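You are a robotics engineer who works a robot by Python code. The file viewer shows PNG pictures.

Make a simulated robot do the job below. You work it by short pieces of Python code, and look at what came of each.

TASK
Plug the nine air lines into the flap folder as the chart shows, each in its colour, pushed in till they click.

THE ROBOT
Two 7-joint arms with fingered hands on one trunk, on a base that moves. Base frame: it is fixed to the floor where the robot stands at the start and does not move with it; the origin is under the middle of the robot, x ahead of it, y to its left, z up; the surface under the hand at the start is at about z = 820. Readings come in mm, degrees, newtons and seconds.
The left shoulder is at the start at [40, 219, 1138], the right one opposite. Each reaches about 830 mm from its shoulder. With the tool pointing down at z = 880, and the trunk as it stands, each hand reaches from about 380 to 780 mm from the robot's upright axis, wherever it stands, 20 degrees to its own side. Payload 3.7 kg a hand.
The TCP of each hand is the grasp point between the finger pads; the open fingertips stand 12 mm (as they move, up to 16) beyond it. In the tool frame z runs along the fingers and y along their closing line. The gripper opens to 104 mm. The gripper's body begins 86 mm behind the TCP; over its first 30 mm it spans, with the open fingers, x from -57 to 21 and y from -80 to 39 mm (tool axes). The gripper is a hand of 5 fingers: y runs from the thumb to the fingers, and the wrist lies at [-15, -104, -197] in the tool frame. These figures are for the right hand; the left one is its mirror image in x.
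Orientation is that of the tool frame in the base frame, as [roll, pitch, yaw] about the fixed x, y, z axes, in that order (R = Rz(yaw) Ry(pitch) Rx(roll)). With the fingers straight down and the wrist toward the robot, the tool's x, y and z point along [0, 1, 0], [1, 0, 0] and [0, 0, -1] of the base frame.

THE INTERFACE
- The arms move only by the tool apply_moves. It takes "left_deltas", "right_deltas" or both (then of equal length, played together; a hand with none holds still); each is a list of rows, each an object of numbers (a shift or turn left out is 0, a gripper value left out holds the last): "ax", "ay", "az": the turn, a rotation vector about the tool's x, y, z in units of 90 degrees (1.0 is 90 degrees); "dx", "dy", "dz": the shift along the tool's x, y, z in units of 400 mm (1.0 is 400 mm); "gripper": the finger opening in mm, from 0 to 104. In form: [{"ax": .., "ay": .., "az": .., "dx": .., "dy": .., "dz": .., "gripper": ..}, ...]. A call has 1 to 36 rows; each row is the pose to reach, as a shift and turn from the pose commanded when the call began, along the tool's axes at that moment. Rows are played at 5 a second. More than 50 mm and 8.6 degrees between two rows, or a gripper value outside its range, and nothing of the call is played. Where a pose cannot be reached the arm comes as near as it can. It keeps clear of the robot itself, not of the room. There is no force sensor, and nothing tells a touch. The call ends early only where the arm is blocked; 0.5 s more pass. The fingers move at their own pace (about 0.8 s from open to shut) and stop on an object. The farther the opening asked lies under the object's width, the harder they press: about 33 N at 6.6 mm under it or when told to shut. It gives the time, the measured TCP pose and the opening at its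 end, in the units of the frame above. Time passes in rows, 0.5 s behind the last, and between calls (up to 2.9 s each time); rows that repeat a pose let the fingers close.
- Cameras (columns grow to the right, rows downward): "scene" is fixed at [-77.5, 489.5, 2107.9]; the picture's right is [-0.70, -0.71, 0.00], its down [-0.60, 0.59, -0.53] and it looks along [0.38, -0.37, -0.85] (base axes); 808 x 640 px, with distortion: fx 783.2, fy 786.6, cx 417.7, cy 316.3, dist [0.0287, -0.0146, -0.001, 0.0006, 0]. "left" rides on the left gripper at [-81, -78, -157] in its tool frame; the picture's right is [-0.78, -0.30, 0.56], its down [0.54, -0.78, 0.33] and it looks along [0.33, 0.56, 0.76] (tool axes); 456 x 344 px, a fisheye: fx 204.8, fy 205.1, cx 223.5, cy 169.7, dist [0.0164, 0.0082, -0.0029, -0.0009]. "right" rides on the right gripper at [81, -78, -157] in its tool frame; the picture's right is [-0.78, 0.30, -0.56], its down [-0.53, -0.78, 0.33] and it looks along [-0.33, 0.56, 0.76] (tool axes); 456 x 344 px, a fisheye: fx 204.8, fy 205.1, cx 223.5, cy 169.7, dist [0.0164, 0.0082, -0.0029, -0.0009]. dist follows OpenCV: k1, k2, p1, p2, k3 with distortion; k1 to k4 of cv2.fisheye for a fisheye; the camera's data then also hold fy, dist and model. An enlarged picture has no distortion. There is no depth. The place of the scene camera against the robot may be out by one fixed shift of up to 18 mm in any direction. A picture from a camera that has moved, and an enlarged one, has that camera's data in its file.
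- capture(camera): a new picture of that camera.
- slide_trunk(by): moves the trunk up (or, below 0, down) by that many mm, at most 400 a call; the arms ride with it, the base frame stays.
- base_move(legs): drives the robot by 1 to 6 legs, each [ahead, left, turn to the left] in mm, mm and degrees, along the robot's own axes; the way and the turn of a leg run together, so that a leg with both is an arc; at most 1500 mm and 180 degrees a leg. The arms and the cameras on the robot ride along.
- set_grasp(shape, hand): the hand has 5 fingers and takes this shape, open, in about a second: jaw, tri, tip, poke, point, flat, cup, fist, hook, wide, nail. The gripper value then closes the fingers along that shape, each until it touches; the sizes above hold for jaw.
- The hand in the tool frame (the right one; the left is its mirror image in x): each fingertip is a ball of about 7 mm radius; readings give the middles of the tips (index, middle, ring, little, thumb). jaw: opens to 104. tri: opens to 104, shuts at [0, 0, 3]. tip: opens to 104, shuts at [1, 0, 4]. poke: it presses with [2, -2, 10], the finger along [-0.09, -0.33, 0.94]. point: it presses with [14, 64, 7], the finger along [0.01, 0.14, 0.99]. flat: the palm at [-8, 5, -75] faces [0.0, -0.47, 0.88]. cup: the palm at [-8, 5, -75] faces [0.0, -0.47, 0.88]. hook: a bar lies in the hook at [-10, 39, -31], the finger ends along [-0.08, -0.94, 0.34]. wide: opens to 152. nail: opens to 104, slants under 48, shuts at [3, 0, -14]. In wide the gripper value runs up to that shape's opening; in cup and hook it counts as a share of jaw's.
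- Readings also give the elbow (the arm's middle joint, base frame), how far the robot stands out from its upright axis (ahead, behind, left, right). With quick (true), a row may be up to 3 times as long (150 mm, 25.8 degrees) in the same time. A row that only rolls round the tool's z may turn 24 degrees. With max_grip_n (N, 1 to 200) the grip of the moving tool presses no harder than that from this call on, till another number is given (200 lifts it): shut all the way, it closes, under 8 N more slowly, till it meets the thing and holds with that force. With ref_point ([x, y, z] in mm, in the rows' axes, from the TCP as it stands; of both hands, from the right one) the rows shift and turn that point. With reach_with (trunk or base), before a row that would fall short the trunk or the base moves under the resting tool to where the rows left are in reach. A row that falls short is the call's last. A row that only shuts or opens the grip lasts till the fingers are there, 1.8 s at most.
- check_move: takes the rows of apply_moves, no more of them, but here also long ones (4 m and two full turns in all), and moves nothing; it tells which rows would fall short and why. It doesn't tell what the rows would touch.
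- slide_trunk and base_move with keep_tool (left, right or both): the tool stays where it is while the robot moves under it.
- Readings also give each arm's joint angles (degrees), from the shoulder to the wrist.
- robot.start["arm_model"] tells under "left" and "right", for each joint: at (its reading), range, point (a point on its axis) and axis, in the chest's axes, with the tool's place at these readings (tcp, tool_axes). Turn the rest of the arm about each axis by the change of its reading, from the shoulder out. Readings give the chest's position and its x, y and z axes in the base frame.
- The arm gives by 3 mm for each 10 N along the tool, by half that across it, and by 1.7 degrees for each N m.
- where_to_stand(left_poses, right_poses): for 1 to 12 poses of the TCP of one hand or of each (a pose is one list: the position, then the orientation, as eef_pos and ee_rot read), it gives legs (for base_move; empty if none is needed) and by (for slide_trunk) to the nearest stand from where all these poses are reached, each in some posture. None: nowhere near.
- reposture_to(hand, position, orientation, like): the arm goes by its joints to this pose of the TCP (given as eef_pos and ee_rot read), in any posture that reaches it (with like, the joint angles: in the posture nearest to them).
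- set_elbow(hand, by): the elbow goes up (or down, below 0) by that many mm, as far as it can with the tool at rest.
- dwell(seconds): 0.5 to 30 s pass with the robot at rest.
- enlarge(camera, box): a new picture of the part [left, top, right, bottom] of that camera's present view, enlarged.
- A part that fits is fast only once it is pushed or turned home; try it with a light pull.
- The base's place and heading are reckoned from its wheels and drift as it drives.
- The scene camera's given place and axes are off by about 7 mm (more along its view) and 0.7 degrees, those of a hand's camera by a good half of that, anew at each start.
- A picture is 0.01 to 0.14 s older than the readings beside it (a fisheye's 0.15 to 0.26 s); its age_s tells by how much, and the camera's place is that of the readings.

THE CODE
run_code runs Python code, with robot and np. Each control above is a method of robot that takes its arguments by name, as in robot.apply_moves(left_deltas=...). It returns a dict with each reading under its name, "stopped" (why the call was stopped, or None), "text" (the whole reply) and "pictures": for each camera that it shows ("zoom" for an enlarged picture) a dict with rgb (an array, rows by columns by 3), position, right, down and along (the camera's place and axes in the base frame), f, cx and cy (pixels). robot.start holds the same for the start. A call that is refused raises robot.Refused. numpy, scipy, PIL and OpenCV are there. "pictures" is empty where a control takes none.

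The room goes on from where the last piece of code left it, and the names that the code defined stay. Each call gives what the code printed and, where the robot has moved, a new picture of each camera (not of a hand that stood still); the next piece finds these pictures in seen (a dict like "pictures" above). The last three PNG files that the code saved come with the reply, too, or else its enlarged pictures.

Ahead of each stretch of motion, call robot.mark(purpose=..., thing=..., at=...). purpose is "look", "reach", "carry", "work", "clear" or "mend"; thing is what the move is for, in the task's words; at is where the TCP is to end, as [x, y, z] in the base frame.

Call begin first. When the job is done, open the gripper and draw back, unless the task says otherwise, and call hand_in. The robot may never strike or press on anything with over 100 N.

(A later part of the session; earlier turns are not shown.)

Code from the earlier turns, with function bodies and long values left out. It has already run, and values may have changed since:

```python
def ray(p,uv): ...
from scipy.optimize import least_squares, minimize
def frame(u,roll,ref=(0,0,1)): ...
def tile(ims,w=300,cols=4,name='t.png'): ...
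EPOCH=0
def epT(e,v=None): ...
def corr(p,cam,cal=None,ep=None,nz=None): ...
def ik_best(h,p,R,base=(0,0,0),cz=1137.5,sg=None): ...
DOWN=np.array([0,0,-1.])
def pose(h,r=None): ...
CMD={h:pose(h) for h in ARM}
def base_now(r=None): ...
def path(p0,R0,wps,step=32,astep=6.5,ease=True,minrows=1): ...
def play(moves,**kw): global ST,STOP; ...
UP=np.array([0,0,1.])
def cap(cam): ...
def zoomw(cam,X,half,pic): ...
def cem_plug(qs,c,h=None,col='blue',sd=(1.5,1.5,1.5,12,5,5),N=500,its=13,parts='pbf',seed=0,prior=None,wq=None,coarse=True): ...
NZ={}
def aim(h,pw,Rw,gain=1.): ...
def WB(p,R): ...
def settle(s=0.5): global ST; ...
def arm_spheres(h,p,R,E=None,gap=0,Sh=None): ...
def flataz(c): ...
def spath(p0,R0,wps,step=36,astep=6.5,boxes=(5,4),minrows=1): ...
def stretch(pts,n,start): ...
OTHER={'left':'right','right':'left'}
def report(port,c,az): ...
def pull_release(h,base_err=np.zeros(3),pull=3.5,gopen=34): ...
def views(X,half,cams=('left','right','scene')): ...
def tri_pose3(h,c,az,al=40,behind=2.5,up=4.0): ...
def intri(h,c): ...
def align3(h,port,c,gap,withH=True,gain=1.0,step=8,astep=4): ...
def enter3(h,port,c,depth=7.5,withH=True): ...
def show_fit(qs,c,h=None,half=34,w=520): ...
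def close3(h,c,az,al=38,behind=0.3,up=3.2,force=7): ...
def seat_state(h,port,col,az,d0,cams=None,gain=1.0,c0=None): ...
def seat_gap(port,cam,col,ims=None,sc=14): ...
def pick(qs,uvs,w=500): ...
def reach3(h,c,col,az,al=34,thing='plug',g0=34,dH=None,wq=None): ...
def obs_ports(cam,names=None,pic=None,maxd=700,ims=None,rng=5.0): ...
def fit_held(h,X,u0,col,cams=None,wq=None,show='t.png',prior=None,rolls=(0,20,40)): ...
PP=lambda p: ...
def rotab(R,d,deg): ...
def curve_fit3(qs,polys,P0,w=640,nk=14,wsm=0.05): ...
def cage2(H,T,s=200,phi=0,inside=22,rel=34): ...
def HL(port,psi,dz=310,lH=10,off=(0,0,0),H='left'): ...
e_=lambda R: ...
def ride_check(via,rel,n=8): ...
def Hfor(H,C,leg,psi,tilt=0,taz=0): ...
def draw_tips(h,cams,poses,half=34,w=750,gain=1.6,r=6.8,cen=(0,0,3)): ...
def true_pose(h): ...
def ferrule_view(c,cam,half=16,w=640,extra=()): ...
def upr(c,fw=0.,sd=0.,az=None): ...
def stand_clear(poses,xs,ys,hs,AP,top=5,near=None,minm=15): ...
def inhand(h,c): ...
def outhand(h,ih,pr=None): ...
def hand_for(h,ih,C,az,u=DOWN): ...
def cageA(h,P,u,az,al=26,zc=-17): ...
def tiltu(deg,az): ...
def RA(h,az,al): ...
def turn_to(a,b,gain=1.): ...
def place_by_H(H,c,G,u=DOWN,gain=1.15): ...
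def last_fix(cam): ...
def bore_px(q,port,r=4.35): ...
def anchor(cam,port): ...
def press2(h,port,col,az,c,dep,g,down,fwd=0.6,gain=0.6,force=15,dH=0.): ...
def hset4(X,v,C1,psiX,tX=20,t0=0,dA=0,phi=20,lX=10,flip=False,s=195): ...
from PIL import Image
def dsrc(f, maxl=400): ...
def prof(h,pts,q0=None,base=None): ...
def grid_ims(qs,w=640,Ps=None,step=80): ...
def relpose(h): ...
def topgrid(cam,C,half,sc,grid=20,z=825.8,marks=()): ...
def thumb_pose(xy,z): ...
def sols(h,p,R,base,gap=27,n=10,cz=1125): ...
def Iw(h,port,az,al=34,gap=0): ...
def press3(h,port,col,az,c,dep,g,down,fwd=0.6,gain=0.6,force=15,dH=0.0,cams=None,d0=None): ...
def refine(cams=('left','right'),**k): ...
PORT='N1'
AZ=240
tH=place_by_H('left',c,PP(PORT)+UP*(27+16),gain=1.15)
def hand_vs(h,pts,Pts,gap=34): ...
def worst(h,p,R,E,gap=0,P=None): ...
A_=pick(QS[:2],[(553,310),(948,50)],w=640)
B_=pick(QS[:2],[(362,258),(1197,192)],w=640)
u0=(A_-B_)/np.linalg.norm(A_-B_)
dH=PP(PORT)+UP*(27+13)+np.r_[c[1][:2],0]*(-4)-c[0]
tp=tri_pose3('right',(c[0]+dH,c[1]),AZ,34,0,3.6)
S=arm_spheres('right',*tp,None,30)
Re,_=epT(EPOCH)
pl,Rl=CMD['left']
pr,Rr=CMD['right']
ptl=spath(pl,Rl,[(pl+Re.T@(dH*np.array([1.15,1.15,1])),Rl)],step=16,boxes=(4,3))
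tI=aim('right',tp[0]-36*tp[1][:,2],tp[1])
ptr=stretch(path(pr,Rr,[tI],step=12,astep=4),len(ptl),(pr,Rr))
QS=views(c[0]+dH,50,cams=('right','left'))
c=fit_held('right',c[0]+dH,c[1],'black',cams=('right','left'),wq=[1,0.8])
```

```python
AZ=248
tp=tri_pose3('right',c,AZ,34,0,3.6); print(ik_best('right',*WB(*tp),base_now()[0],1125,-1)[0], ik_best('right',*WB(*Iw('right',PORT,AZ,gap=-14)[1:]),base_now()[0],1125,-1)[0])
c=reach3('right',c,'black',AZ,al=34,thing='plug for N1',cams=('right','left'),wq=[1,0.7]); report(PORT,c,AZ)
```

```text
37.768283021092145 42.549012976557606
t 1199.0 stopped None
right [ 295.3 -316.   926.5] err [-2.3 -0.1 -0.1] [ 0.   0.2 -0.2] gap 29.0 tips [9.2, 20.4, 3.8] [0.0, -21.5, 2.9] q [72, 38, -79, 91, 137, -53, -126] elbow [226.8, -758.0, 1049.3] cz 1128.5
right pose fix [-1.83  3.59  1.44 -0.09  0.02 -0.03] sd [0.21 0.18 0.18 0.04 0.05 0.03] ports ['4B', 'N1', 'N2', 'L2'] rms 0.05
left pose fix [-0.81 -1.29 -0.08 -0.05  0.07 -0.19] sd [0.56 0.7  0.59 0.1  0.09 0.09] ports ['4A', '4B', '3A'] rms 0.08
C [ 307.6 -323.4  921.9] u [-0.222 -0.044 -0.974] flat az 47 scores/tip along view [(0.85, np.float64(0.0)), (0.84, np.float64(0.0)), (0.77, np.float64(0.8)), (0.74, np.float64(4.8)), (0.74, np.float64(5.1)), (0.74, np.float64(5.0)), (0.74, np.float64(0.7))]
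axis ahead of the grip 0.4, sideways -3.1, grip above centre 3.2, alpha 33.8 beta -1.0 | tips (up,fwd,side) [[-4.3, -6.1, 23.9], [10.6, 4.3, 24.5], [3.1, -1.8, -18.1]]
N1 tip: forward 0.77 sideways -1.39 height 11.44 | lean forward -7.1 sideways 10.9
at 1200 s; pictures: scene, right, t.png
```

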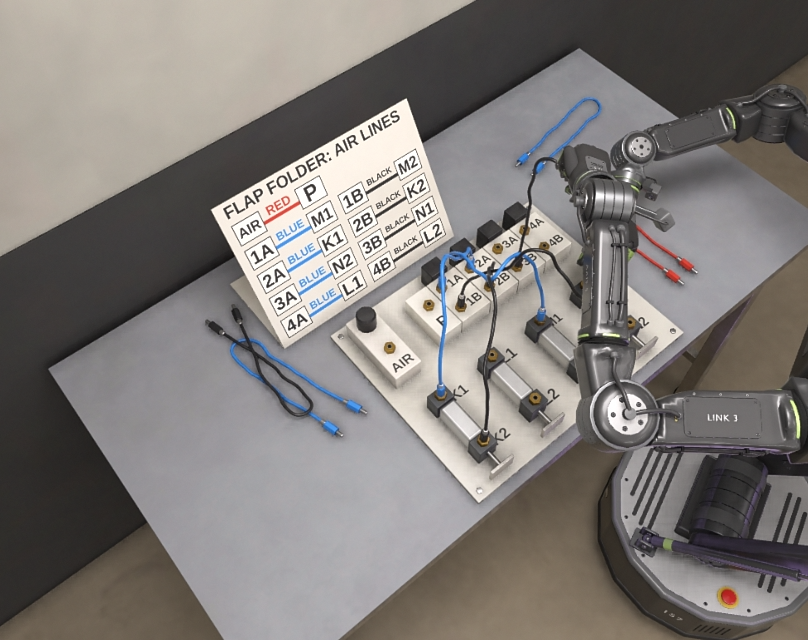

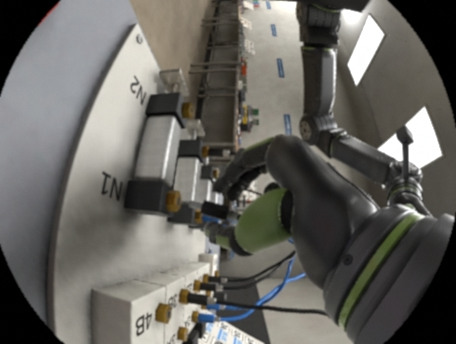

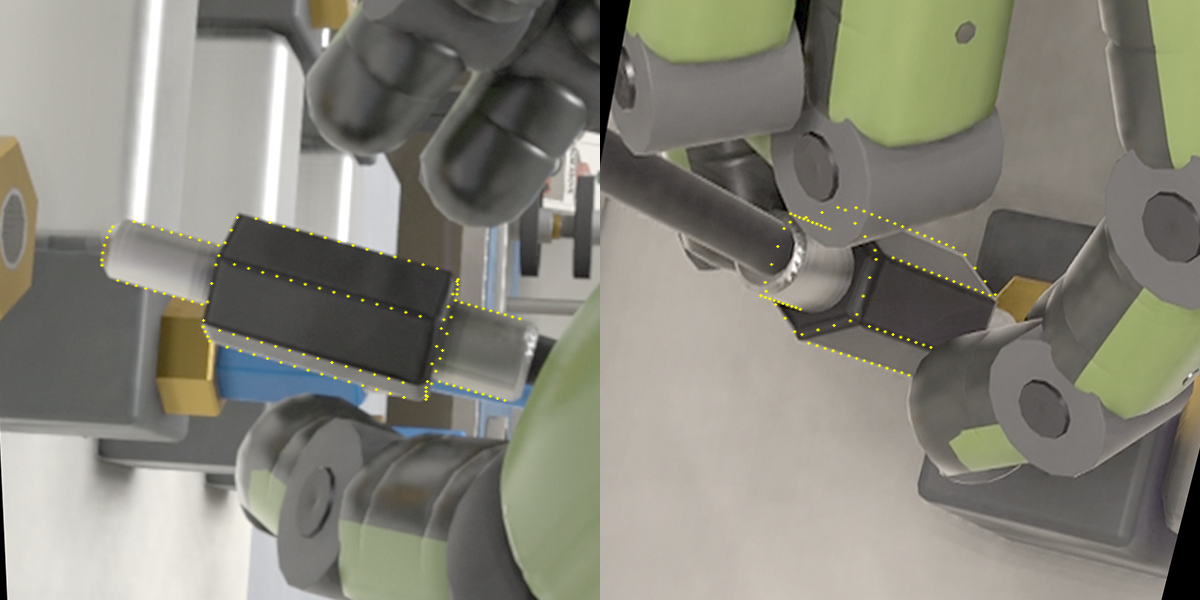

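```python
def close_r(h,c,az,up=4.2,side=2.0,behind=0.0,al=34,force=7):
    pt,Rt=true_pose(h); cc=(c[0]+Rt[:,1]*side,)+tuple(c[1:]); close3(h,cc,az,al=al,behind=behind,up=up,force=force)
close_r('right',c,AZ)
c=fit_held('right',c[0],c[1],'black',cams=('right','left'),wq=[1,0.7]); report(PORT,c,AZ)
```

```text
last shift [1.4 0.  0.8]
t 1201.0 stopped None
right [ 297.6 -316.6  926.4] err [-1.3 -0.7 -0.9] [ 0.   0.2 -0.2] gap 6.8 tips [9.5, 12.6, 3.6] [0.9, -10.9, 3.4] q [72, 38, -79, 91, 137, -54, -126] elbow [225.7, -754.6, 1049.5] cz 1128.5
right pose fix [-1.46  3.93  1.35  0.13 -0.03 -0.03] sd [0.41 0.25 0.46 0.13 0.05 0.09] ports ['4B', 'N1', 'N2'] rms 0.11
left pose fix [-0.91 -1.24 -0.05 -0.06  0.07 -0.18] sd [0.57 0.69 0.59 0.1  0.09 0.09] ports ['4A', '4B', '3A'] rms 0.08
C [ 305.5 -322.1  922.3] u [-0.249  0.001 -0.968] flat az 49 scores/tip along view [(0.79, np.float64(0.0)), (0.78, np.float64(2.4)), (0.77, np.float64(2.5)), (0.77, np.float64(1.1)), (0.77, np.float64(2.5)), (0.77, np.float64(2.0)), (0.71, np.float64(1.6))]
axis ahead of the grip 0.5, sideways 0.8, grip above centre 3.7, alpha 35.5 beta 1.3 | tips (up,fwd,side) [[-3.7, -5.3, 10.0], [10.4, 4.5, 10.0], [4.3, -1.6, -12.1]]
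N1 tip: forward 2.03 sideways 2.19 height 12.05 | lean forward -5.3 sideways 13.2
at 1201 s; pictures: scene, right, t.png
```

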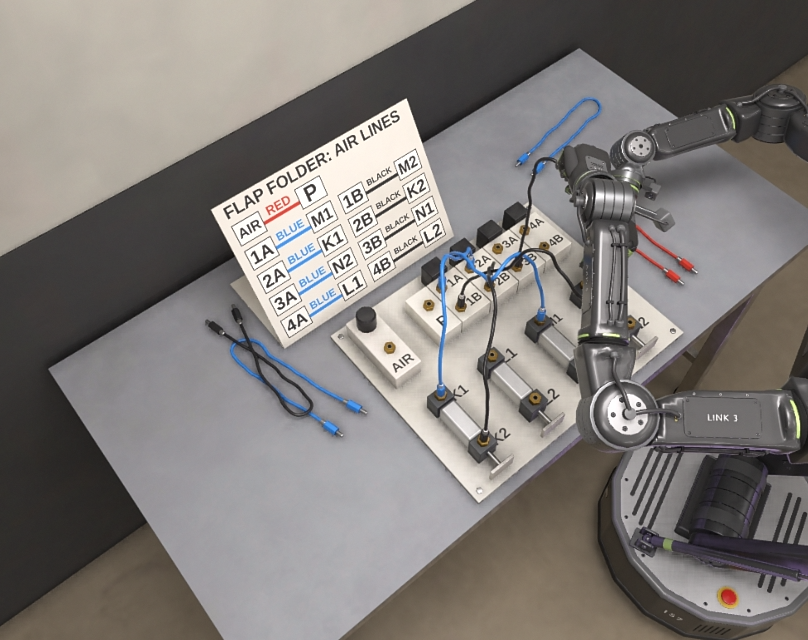

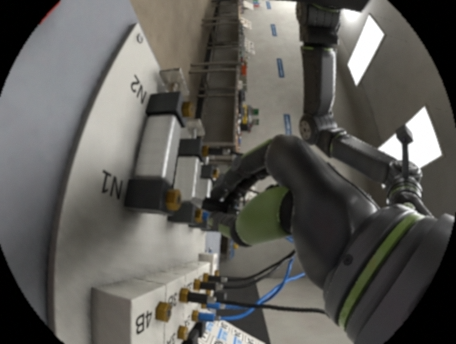

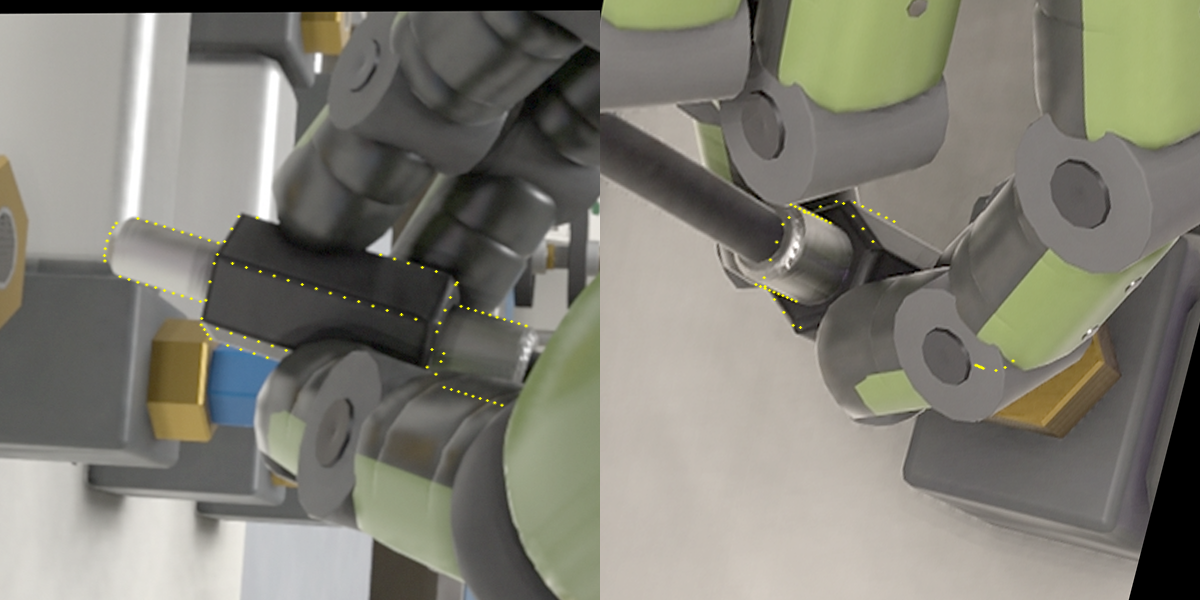

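```python
def align_x(h,port,c,gap,extra=80):
    mv,cn=align3(h,port,c,gap); Hh=OTHER[h]; Re,_=epT(EPOCH); n=len(mv[Hh][0]); e=Re.T@np.r_[c[1][:2],0]*extra
    mv[Hh]=([(p+e*(i+1)/n,R) for i,(p,R) in enumerate(mv[Hh][0])],None)
    robot.mark(purpose='carry',thing='plug into '+port,at=[float(x) for x in mv[h][0][-1][0]]); play(mv); settle(0.5); return cn
cn=align_x('right',PORT,c,3.5)
c=fit_held('right',cn[0],cn[1],'black',cams=('right','left'),wq=[1,0.7]); report(PORT,c,AZ)
```

```text
t 1203.0 stopped None
right [ 291.1 -318.9  919.9] err [-0.9 -0.4  0.4] [ 0.  -0.3  0.3] gap 7.3 tips [8.7, 10.7, 3.4] [1.0, -10.9, 3.5] q [74, 41, -83, 100, 126, -45, -127] elbow [226.2, -771.4, 1062.9] cz 1126.5
left [ 327.5 -303.3 1097.4] err [-0.5 -0.1  0.1] [-0.2  0.2 -0.2] gap 0.1 tips [-3.2, 0.4, 2.6] [3.9, -0.7, 0.8] q [93, 39, -70, 106, 86, -54, -7] elbow [32.4, 21.5, 1146.0] cz 1126.5
right pose fix [-1.1   3.42  1.01  0.1  -0.08  0.07] sd [0.4  0.22 0.43 0.12 0.05 0.09] ports ['4B', 'N1', 'N2'] rms 0.04
left pose fix [-0.01 -0.83 -0.44 -0.01  0.03 -0.02] sd [0.41 0.31 0.43 0.05 0.08 0.03] ports ['P', '4A', '4B', 'N2', '3A'] rms 0.12
C [ 300.3 -323.3  914.9] u [-0.027  0.132 -0.991] flat az 58 scores/tip along view [(0.72, np.float64(0.0)), (0.72, np.float64(0.0)), (0.72, np.float64(0.0)), (0.72, np.float64(0.0)), (0.72, np.float64(0.0)), (0.72, np.float64(0.0)), (0.72, np.float64(0.1))]
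axis ahead of the grip 1.2, sideways 1.8, grip above centre 4.2, alpha 42.0 beta 5.9 | tips (up,fwd,side) [[-3.2, -8.0, 8.5], [9.5, 4.5, 9.5], [5.6, -2.6, -13.9]]
N1 tip: forward 4.47 sideways 2.29 height 4.04 | lean forward 6.5 sideways 4.3
at 1204 s; pictures: scene, right, left, t.png
```

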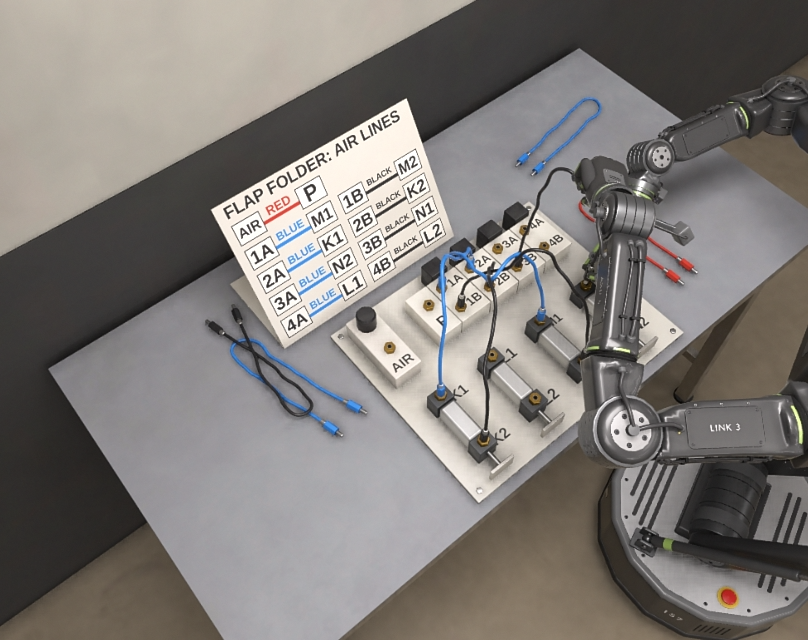

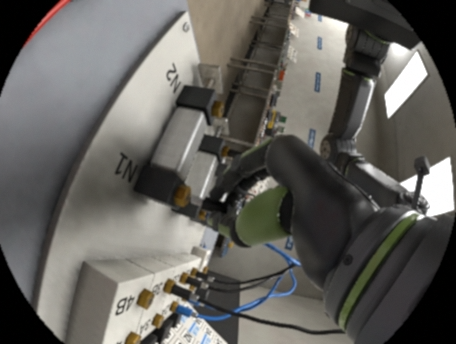

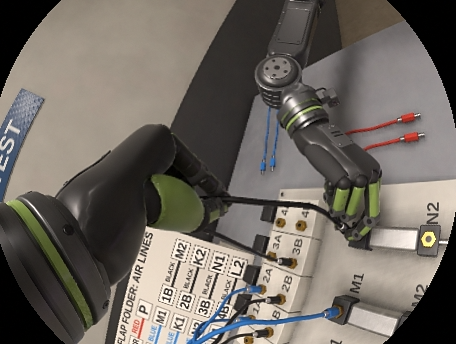

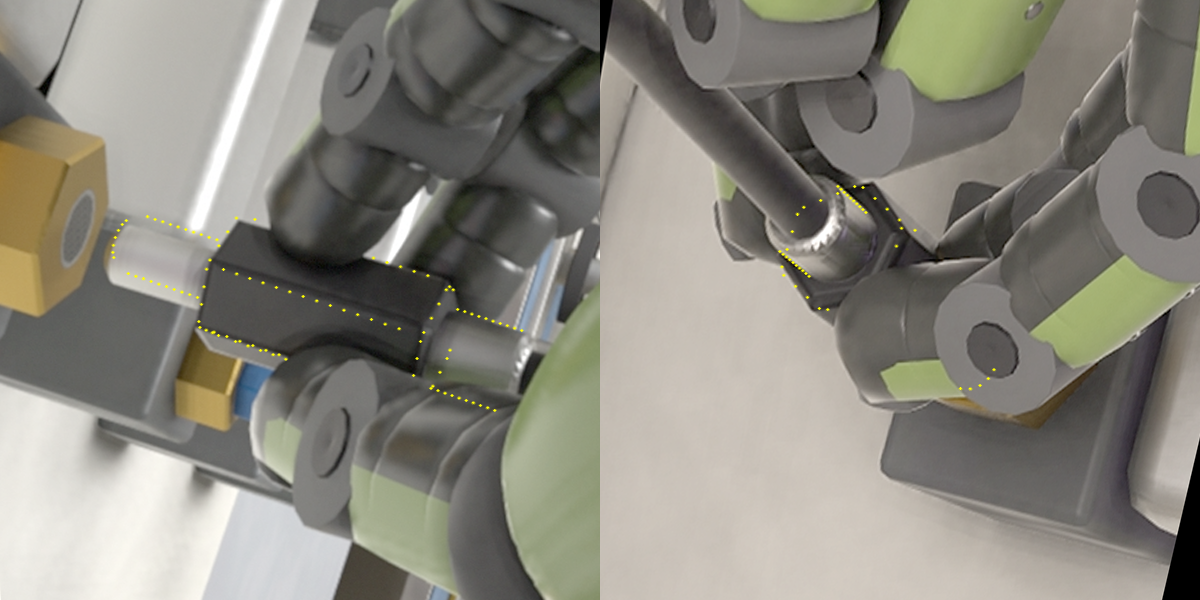

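```python
def multi_fit(h,X,u,col,cams,wq,N=14,sd=(1.0,1.0,1.0,10,2,2),seed=0,spread=(1.5,0.03),prior=None,show=True,parts='pbf'):
    qs=[zoomw(cm,X,34,cap(cm))[1] for cm in cams]; ok=[i for i,q in enumerate(qs) if q is not None]; qs=[qs[i] for i in ok]; wq=[wq[i] for i in ok]
    rs=np.random.RandomState(seed); res=[]
    for i in range(N):
        uu=u+rs.randn(3)*spread[1]*(i>0); uu/=np.linalg.norm(uu); Xi=X+rs.randn(3)*spread[0]*(i>0)
        res.append(cem_plug(qs,(Xi,)+tuple(frame(uu,np.radians(rs.rand()*60),(1,0,0))),h,col,seed=i,sd=sd,wq=wq,prior=prior,N=360,coarse=False,parts=parts))
    res.sort(key=lambda r:-r[1])
    for cc,s,_ in res[:6]: print(round(s,3),cc[0].round(1),cc[1].round(3),round(flataz(cc)))
    c=res[0][0]
    if show: tile(show_fit(qs,c,h,w=600),600,len(qs))
    return c
c=multi_fit('right',cn[0],DOWN,'black',('right','left','scene'),[1,0.7,0.5],N=20); report(PORT,c,AZ); intri('right',c);
```

```text
0.823 [ 301.2 -324.3  915.2] [ 0.008  0.087 -0.996] 48
0.816 [ 301.2 -324.3  915.2] [ 0.01   0.085 -0.996] 49
0.816 [ 301.2 -324.3  915.2] [ 0.009  0.085 -0.996] 49
0.816 [ 301.2 -324.3  915.2] [ 0.01   0.085 -0.996] 48
0.816 [ 301.2 -324.3  915.2] [ 0.009  0.086 -0.996] 49
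0.816 [ 301.2 -324.3  915.2] [ 0.009  0.086 -0.996] 48
N1 tip: forward 3.08 sideways -0.20 height 4.17 | lean forward 4.8 sideways 1.4
axis ahead of the grip 0.7, sideways 0.9, grip above centre 3.7, alpha 40.3 beta 3.1 | tips (up,fwd,side) [[-3.3, -7.3, 9.8], [9.7, 4.8, 10.2], [4.5, -2.1, -13.0]]
at 1204 s; pictures: t.png
```

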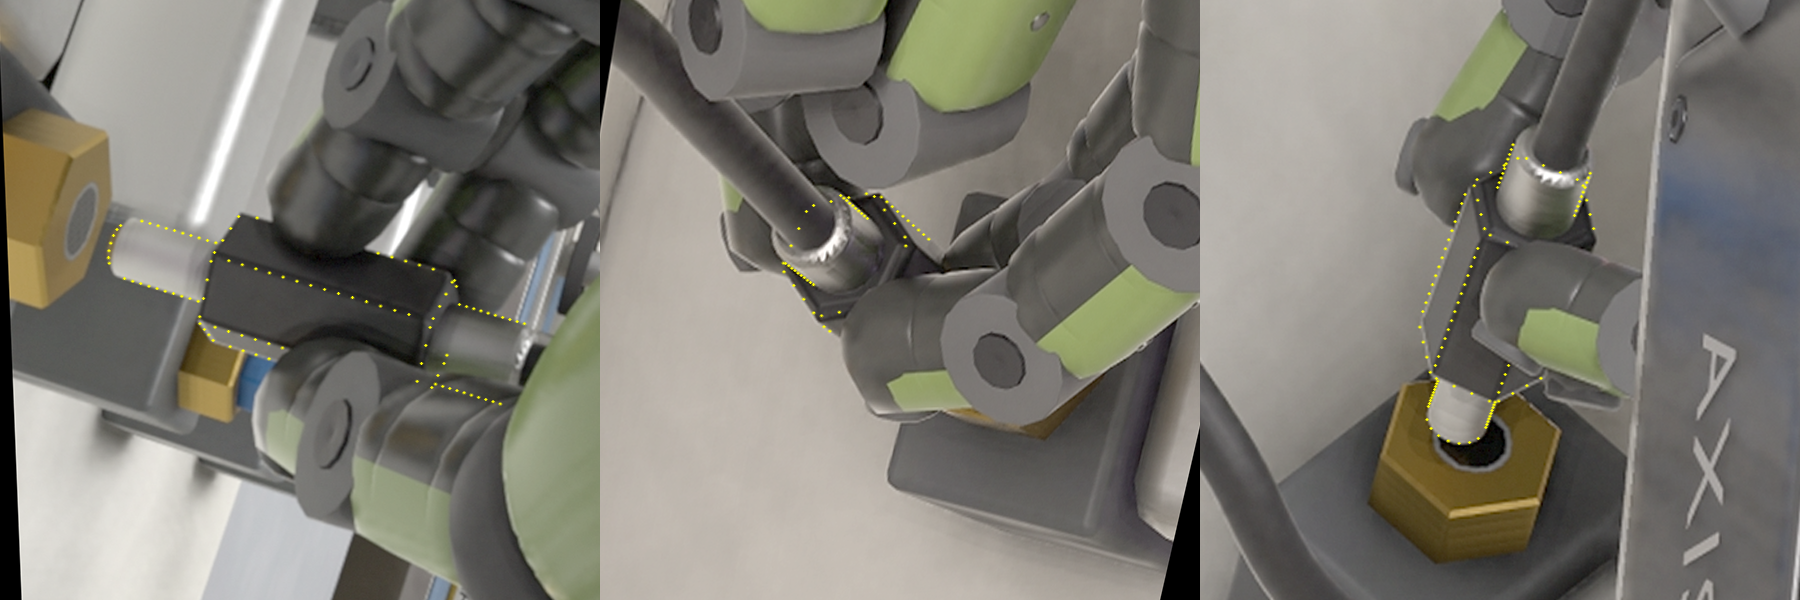

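```python
BE=pose('right')[0]-CMD['right'][0]
enter3('right',PORT,c,depth=6.0); settle(0.5)
c,dep,g,ims=seat_state('right',PORT,'black',AZ,5,cams=('right','left','scene')); tile(ims,w=600,cols=3); print('lag',(pose('right')[0]-CMD['right'][0]-BE).round(1)); intri('right',c);
```

```text
t 1205.0 stopped None
right [ 289.6 -320.   909.9] err [-1.3 -1.4  0.5] [-0.1 -0.1  0.2] gap 7.0 tips [8.7, 10.7, 3.4] [0.3, -12.5, 3.1] q [73, 41, -83, 100, 126, -44, -128] elbow [220.8, -774.0, 1054.3] cz 1126.5
left [ 326.1 -304.5 1086.5] err [-0.8 -1.2 -0.6] [-0.1  0.2 -0.2] gap 0.1 tips [-3.2, 0.4, 2.6] [3.9, -0.7, 0.8] q [92, 39, -71, 107, 85, -53, -7] elbow [32.7, 22.7, 1142.7] cz 1126.5
right pose fix [-0.44  4.32  2.59  0.17  0.    0.04] sd [0.48 0.23 0.55 0.16 0.05 0.1 ] ports ['N2', '4B'] rms 0.03
left pose fix [-0.07 -1.05 -0.62 -0.06  0.05 -0.06] sd [0.41 0.3  0.45 0.05 0.08 0.03] ports ['P', '4A', '4B', 'N2', '3A'] rms 0.11
scene pose fix [ 0.02 -0.01 -0.06 -0.   -0.    0.  ] sd [0.66 0.57 0.61 0.03 0.03 0.02] ports ['AIR', 'P', 'L1', 'L2', '3A', '4B'] rms 0.01
N1 depth 4.1 lean fwd 1.6 side -0.1 flat az 51 score 0.73 | grip fwd -1.6 side -1.0 up 25.8 | t 1205.5 alt [(0.73, 2), (0.73, 2), (0.73, 2)]
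lag [-0.7 -0.4  0.1]
axis ahead of the grip 0.9, sideways 0.7, grip above centre 3.0, alpha 37.1 beta 1.6 | tips (up,fwd,side) [[-4.7, -6.8, 8.7], [9.5, 4.3, 10.2], [4.3, -1.5, -12.6]]
at 1205 s; pictures: scene, right, left, t.png
```

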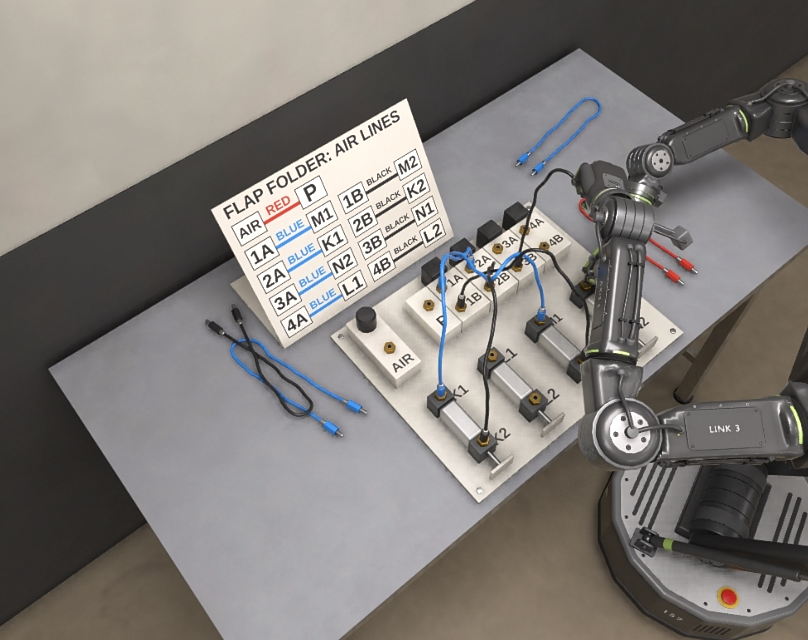

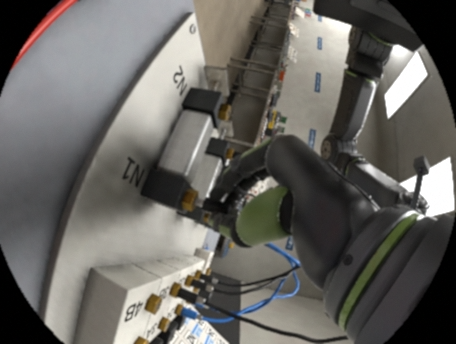

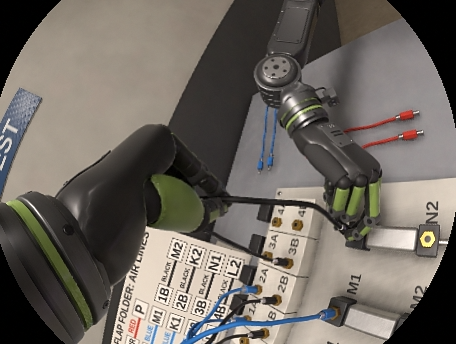

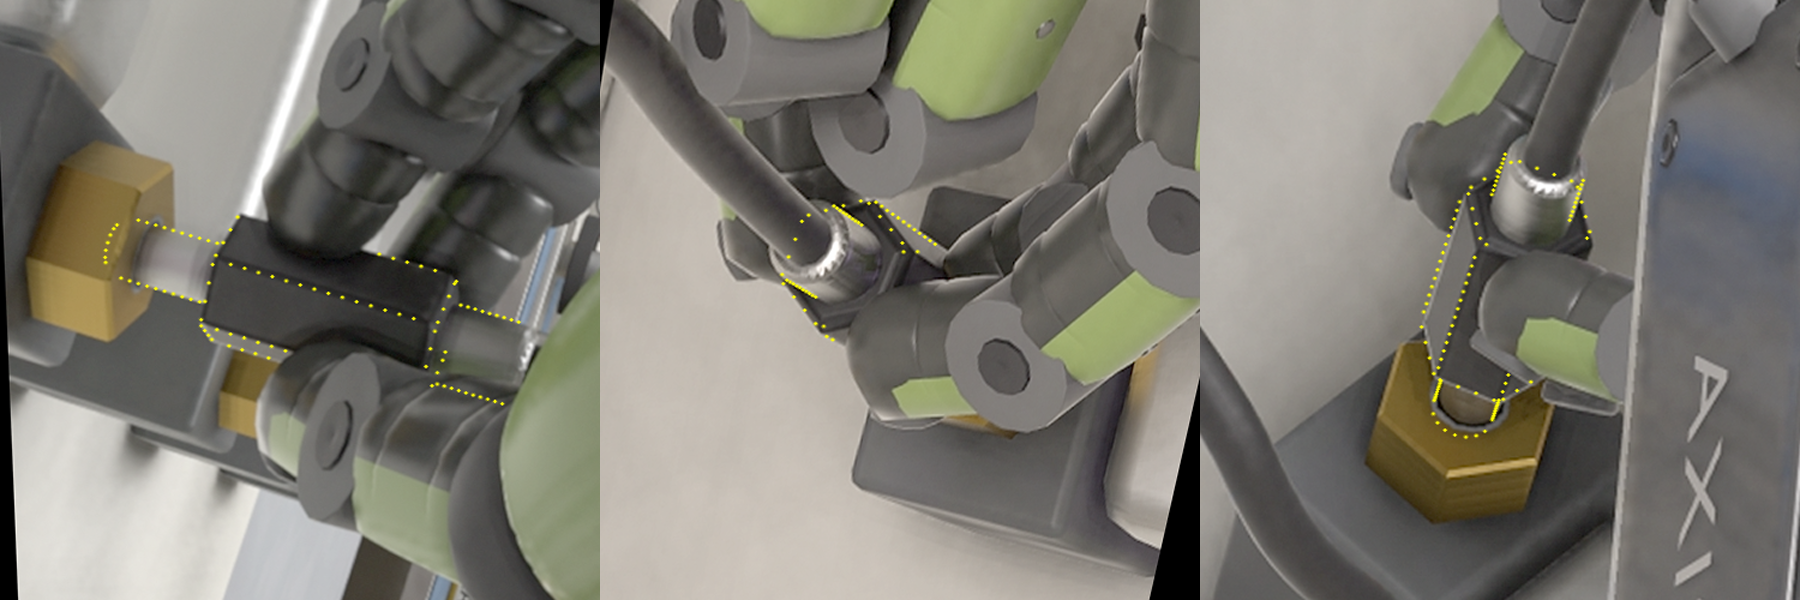

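```python
c,dep,g=press3('right',PORT,'black',AZ,c,dep,g,9.0,dH=9,cams=('right','left','scene'),d0=8.7)
```

```text
nudge [0.2 0.4 0. ] down 9.0
t 1206.7 stopped None
right [ 290.4 -317.5  904.4] err [-1.   0.1  4. ] [ 0.2 -0.2  0.2] gap 6.6 tips [8.4, 9.9, 2.6] [-1.3, -11.1, 2.6] q [72, 41, -83, 100, 125, -44, -129] elbow [221.6, -769.2, 1054.5] cz 1129.9
left [ 325.3 -305.5 1078.7] err [-1.6 -2.2  0.6] [-0.1  0.1 -0.2] gap 0.1 tips [-2.3, 2.1, 3.0] [3.5, -1.3, 2.2] q [91, 40, -72, 108, 84, -52, -6] elbow [28.5, 24.8, 1140.6] cz 1129.9
right pose fix [-0.53 -0.01  1.62  0.1   0.06  0.04] sd [0.57 0.74 0.57 0.13 0.12 0.11] ports ['N2'] rms 0.03
left pose fix [-0.62 -1.24 -0.05 -0.11  0.02 -0.12] sd [0.4  0.3  0.44 0.05 0.08 0.03] ports ['P', '4A', '4B', 'N2', '3A'] rms 0.11
scene pose fix [ 0.02 -0.01 -0.05 -0.   -0.    0.  ] sd [0.66 0.57 0.61 0.03 0.03 0.02] ports ['AIR', 'P', 'L1', 'L2', '3A', '4B'] rms 0.01
N1 depth 9.3 lean fwd 1.2 side 0.9 flat az 59 score 0.71 | grip fwd -3.7 side -3.6 up 20.3 | t 1207.2 alt [(0.7, 1), (0.7, 1), (0.7, 1)]
lag [-0.1  0.7  3.8]
axis ahead of the grip 3.5, sideways 2.3, grip above centre 2.8, alpha 36.5 beta 2.4 | tips (up,fwd,side) [[-3.8, -10.1, 7.6], [9.3, 1.6, 8.6], [4.8, -4.4, -13.1]]
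at 1207 s; pictures: scene, right, left, t.png
```

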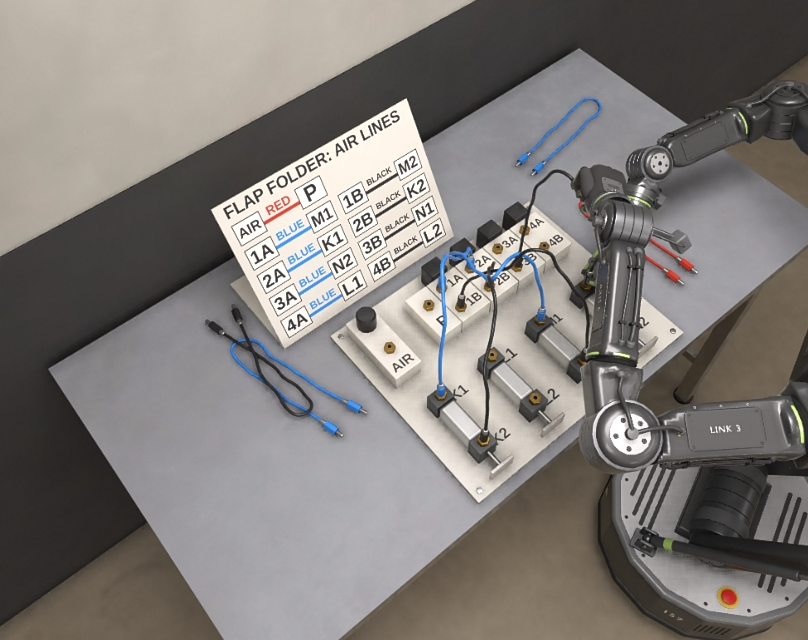

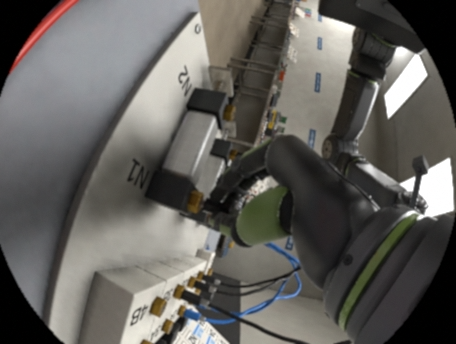

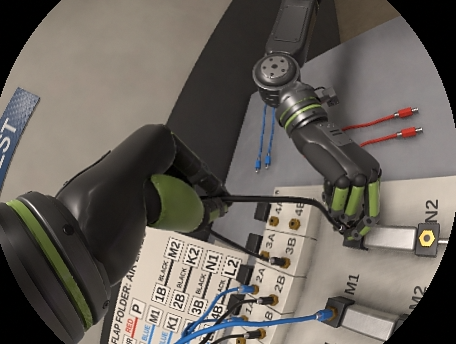

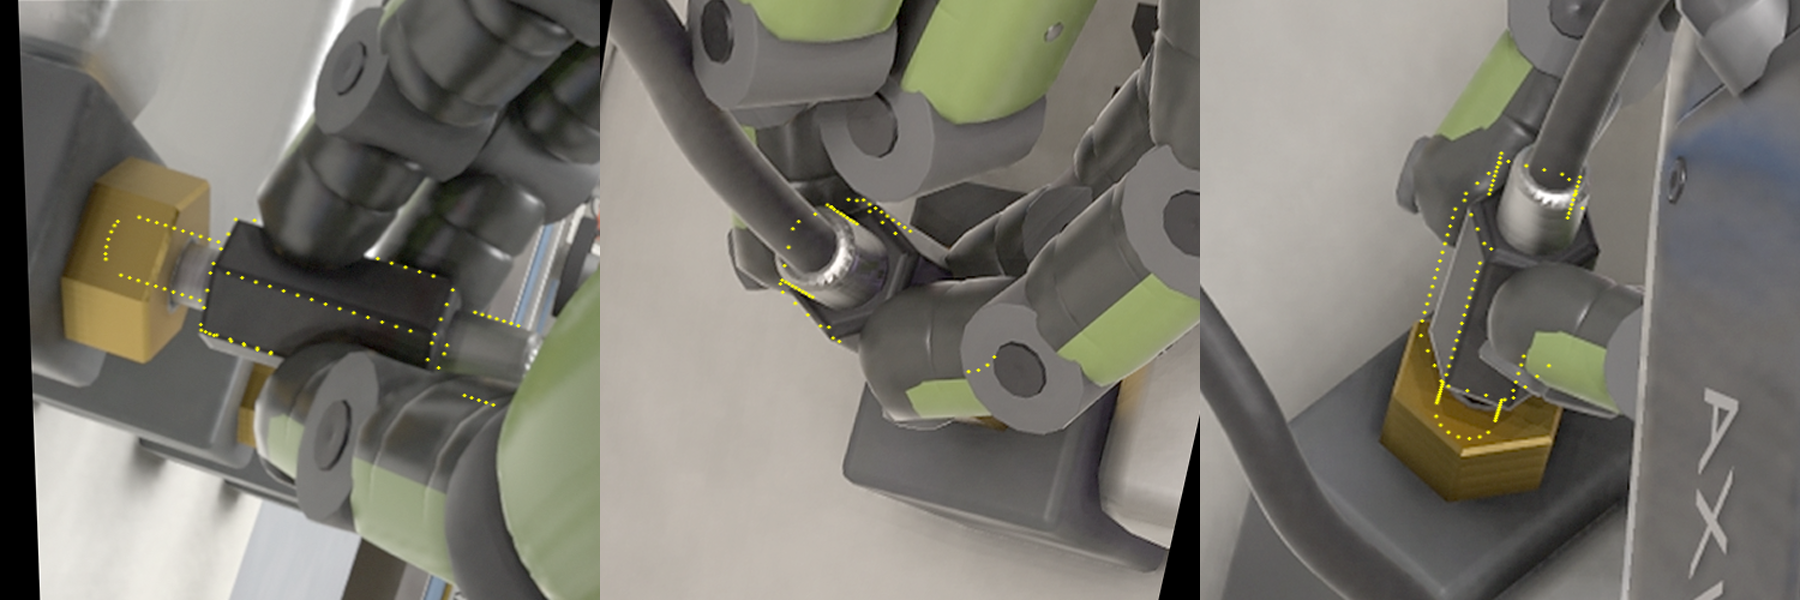

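```python
GOOD={}
def refine_cam(cam,names=None,sdp=0.8,sdr=0.12,maxd=750,extra=()):
    pic=cap(cam); key=(cam,tuple(np.round(pic['position'],2)),EPOCH); NZ.pop(key,None)
    x0=np.zeros(6); gk=GOOD.get(cam)
    if gk is not None and gk[0]==EPOCH and np.linalg.norm(gk[1]-pic['position'])<150: x0=gk[2].copy(); x0[3:]*=0.5
    NZ[key]=x0.copy()
    ob=obs_ports(cam,names,pic,maxd)
    if not ob: print(cam,'no ports; last fix kept'); return
    T=epT(EPOCH); sp=sdp if np.any(x0) or cam=='scene' else 2.0
    def f(x,ob):
        r=[]
        for o in ob:
            q=corr(o['p'],cam,None,T,x); d=ray(q,o['uv']); v=PP(o['port'])-q['position']; r+=list((v-(v@d)*d)/0.12)
        return np.r_[r,(x[:3]-x0[:3])/sp,(x[3:]-x0[3:])/sdr]
    while True:
        s=least_squares(f,x0,loss='soft_l1',f_scale=2,args=(ob,)); e=np.linalg.norm(s.fun[:-6].reshape(-1,3),axis=1)*0.12
        if e.max()>0.33 and len(ob)>3: ob=[o for i,o in enumerate(ob) if i!=e.argmax()]
        else: break
    NZ[key]=s.x; GOOD[cam]=(EPOCH,pic['position'].copy(),s.x.copy())
    if cam!='scene': print(cam,'fix',s.x.round(2),[o['port'] for o in ob],'worst',e.max().round(2))
    return s.x
GOOD['right']=(EPOCH,cap('right')['position'].copy(),np.array([-0.8,3.6,1.8,0.1,-0.03,0.05]))
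ALLOW={}
c,dep,g,ims=seat_state('right',PORT,'black',AZ,8.8,cams=('right','left','scene')); tile(ims,w=600,cols=3); intri('right',c);
```

```text
right fix [-2.8   3.52  1.57 -0.1  -0.03 -0.01] ['4B', 'N2', '3B', 'M2', '2B', '2A', '1B'] worst 0.31
left fix [-0.5  -1.48 -0.04 -0.07  0.04 -0.11] ['P', '4A', '4B', 'N2', 'M1', '3B', '2B'] worst 0.1
N1 depth 9.6 lean fwd 0.8 side -0.8 flat az 54 score 0.79 | grip fwd -1.3 side -0.4 up 19.6 | t 1207.2 alt [(0.79, 1), (0.79, 1), (0.79, 1)]
axis ahead of the grip 1.1, sideways 0.7, grip above centre 2.2, alpha 36.2 beta 0.9 | tips (up,fwd,side) [[-4.2, -7.6, 9.4], [8.9, 4.0, 10.1], [3.9, -1.9, -11.4]]
at 1207 s; pictures: t.png
```

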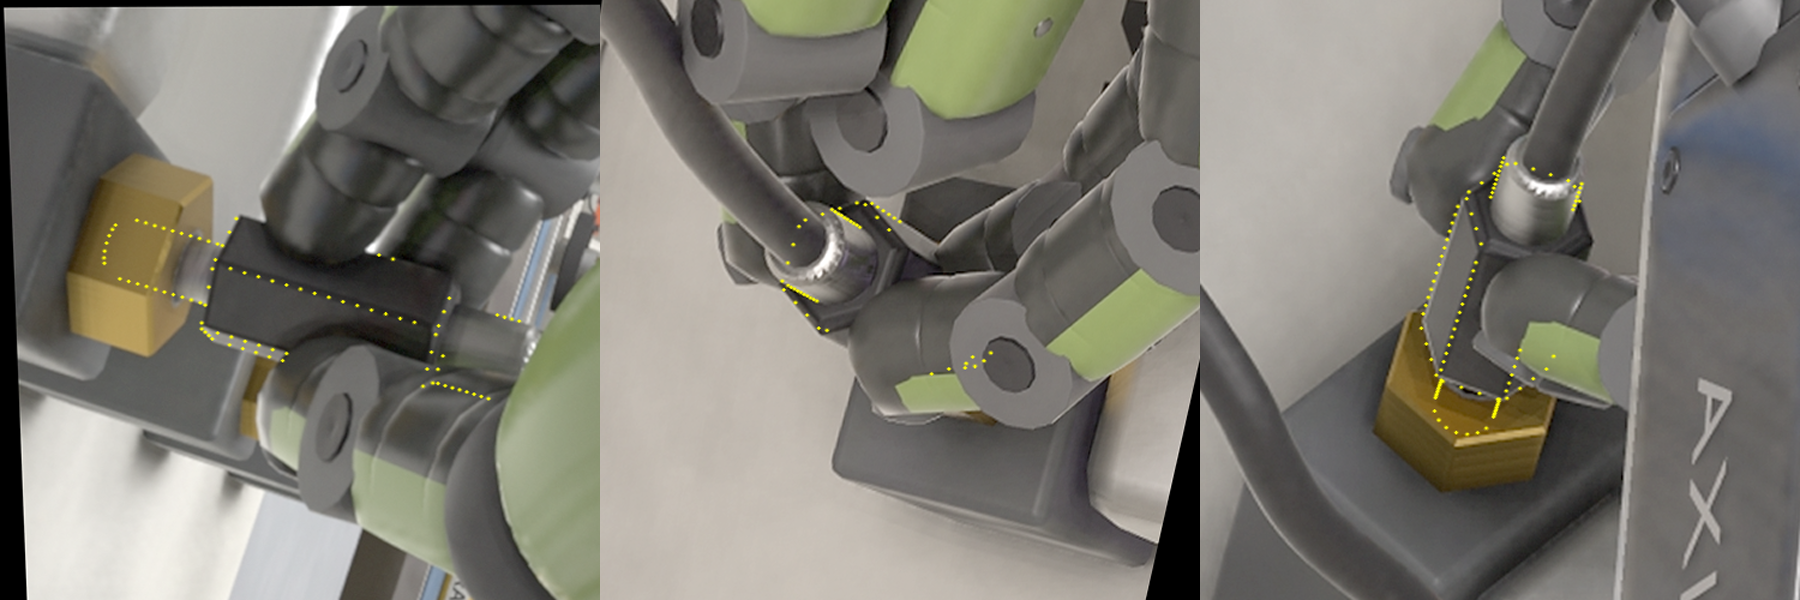

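```python
c,dep,g=press3('right',PORT,'black',AZ,c,dep,g,10.3,fwd=0.7,force=23,dH=5,cams=('right','left','scene'),d0=13.5)
```

```text
nudge [0.3 0.1 0. ] down 10.3
t 1209.4 stopped None
right [ 290.5 -318.1  899.5] err [-1.4 -1.3  9.4] [ 0.3 -0.2  0.4] gap 6.6 tips [8.5, 8.5, 2.8] [-1.3, -11.1, 2.6] q [71, 40, -82, 99, 125, -44, -130] elbow [220.0, -765.8, 1047.4] cz 1129.9
left [ 325.8 -303.2 1073.7] err [-1.1  0.1  0.6] [-0.   0.1 -0.1] gap 0.1 tips [-2.6, 0.2, 2.9] [3.6, 0.2, 1.2] q [90, 40, -72, 108, 84, -51, -7] elbow [27.3, 26.4, 1136.2] cz 1129.9
right fix [-1.72  3.35  2.07 -0.01 -0.07 -0.12] ['N1', '4B', 'N2', '3B', '3A', '2B', '2A'] worst 0.22
left fix [-0.85 -1.11 -0.31  0.08  0.03 -0.  ] ['4A', '4B', 'N2', 'M1', '3B', '2B', '3A'] worst 0.15
N1 depth 15.2 lean fwd -0.7 side -0.0 flat az 59 score 0.80 | grip fwd -0.4 side -0.5 up 13.5 | t 1209.9 alt [(0.8, -1), (0.8, -1), (0.8, -1)]
lag [-0.7 -0.9  8.7]
axis ahead of the grip 0.4, sideways 0.8, grip above centre 1.7, alpha 34.4 beta 1.7 | tips (up,fwd,side) [[-5.2, -6.7, 7.8], [10.6, 5.9, 10.6], [3.6, -1.3, -11.6]]
at 1210 s; pictures: scene, right, left, t.png
```

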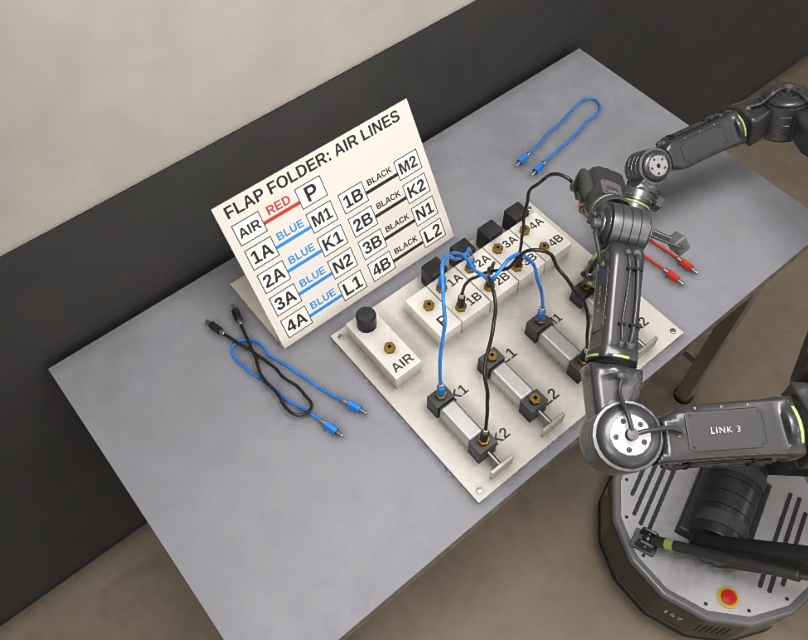

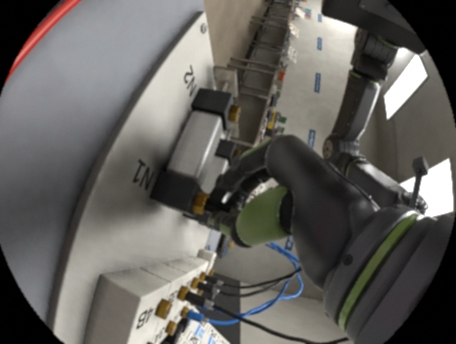

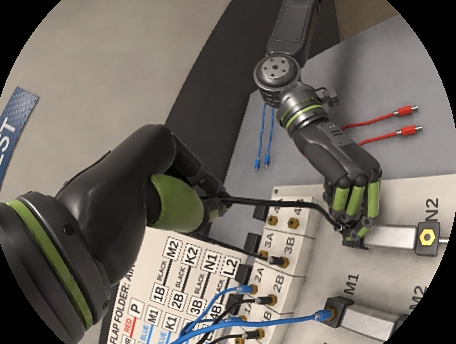

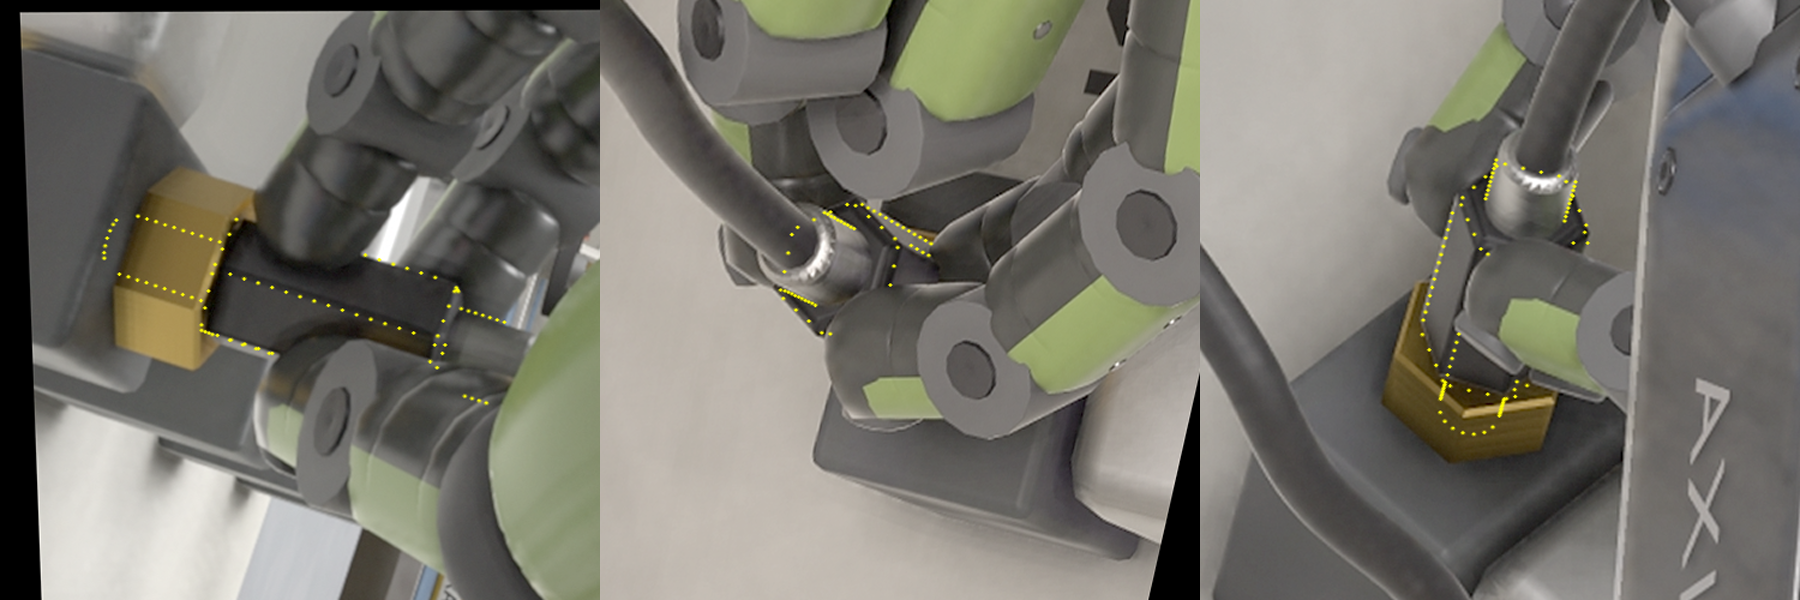

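```python
pull_release('right',BE); settle(0.5)
c,dep,g,ims=seat_state('right',PORT,'black',AZ,13.5,cams=('right','left','scene'))
ims2=[]; seat_gap(PORT,'right','black',ims2); seat_gap('3B','right','black',ims2); seat_gap('2B','right','black',ims2); seat_gap('2A','right','blue',ims2); tile(ims2,w=400,cols=4)
```

```text
t 1211.6 stopped None
right [ 290.1 -318.9  902.3] err [-1.1 -1.2  1.6] [ 0.  -0.   0.2] gap 30.6 tips [9.2, 24.3, 3.0] [-0.6, -25.0, 3.4] q [71, 41, -82, 100, 125, -44, -129] elbow [221.9, -771.3, 1048.9] cz 1130.0
right fix [-2.4   3.06  0.85 -0.02 -0.   -0.07] ['N1', '4B', 'N2', '3B', '2B', '2A', '1B'] worst 0.27
left fix [-0.15 -1.04 -0.06 -0.01 -0.11 -0.01] ['4A', '4B', 'N2', '3B', '2B', '3A', '1B'] worst 0.19
N1 depth 14.7 lean fwd 0.9 side 0.3 flat az 55 score 0.85 | grip fwd -1.1 side -0.7 up 17.1 | t 1212.1 alt [(0.85, 1), (0.85, 1), (0.81, 0)]
N1 right gap 7.69 edge 5.7
3B right gap 7.11 edge 10.7
2B right gap 6.97 edge 4.9
2A right gap 6.39 edge 6.1
at 1212 s; pictures: scene, right, t.png
```

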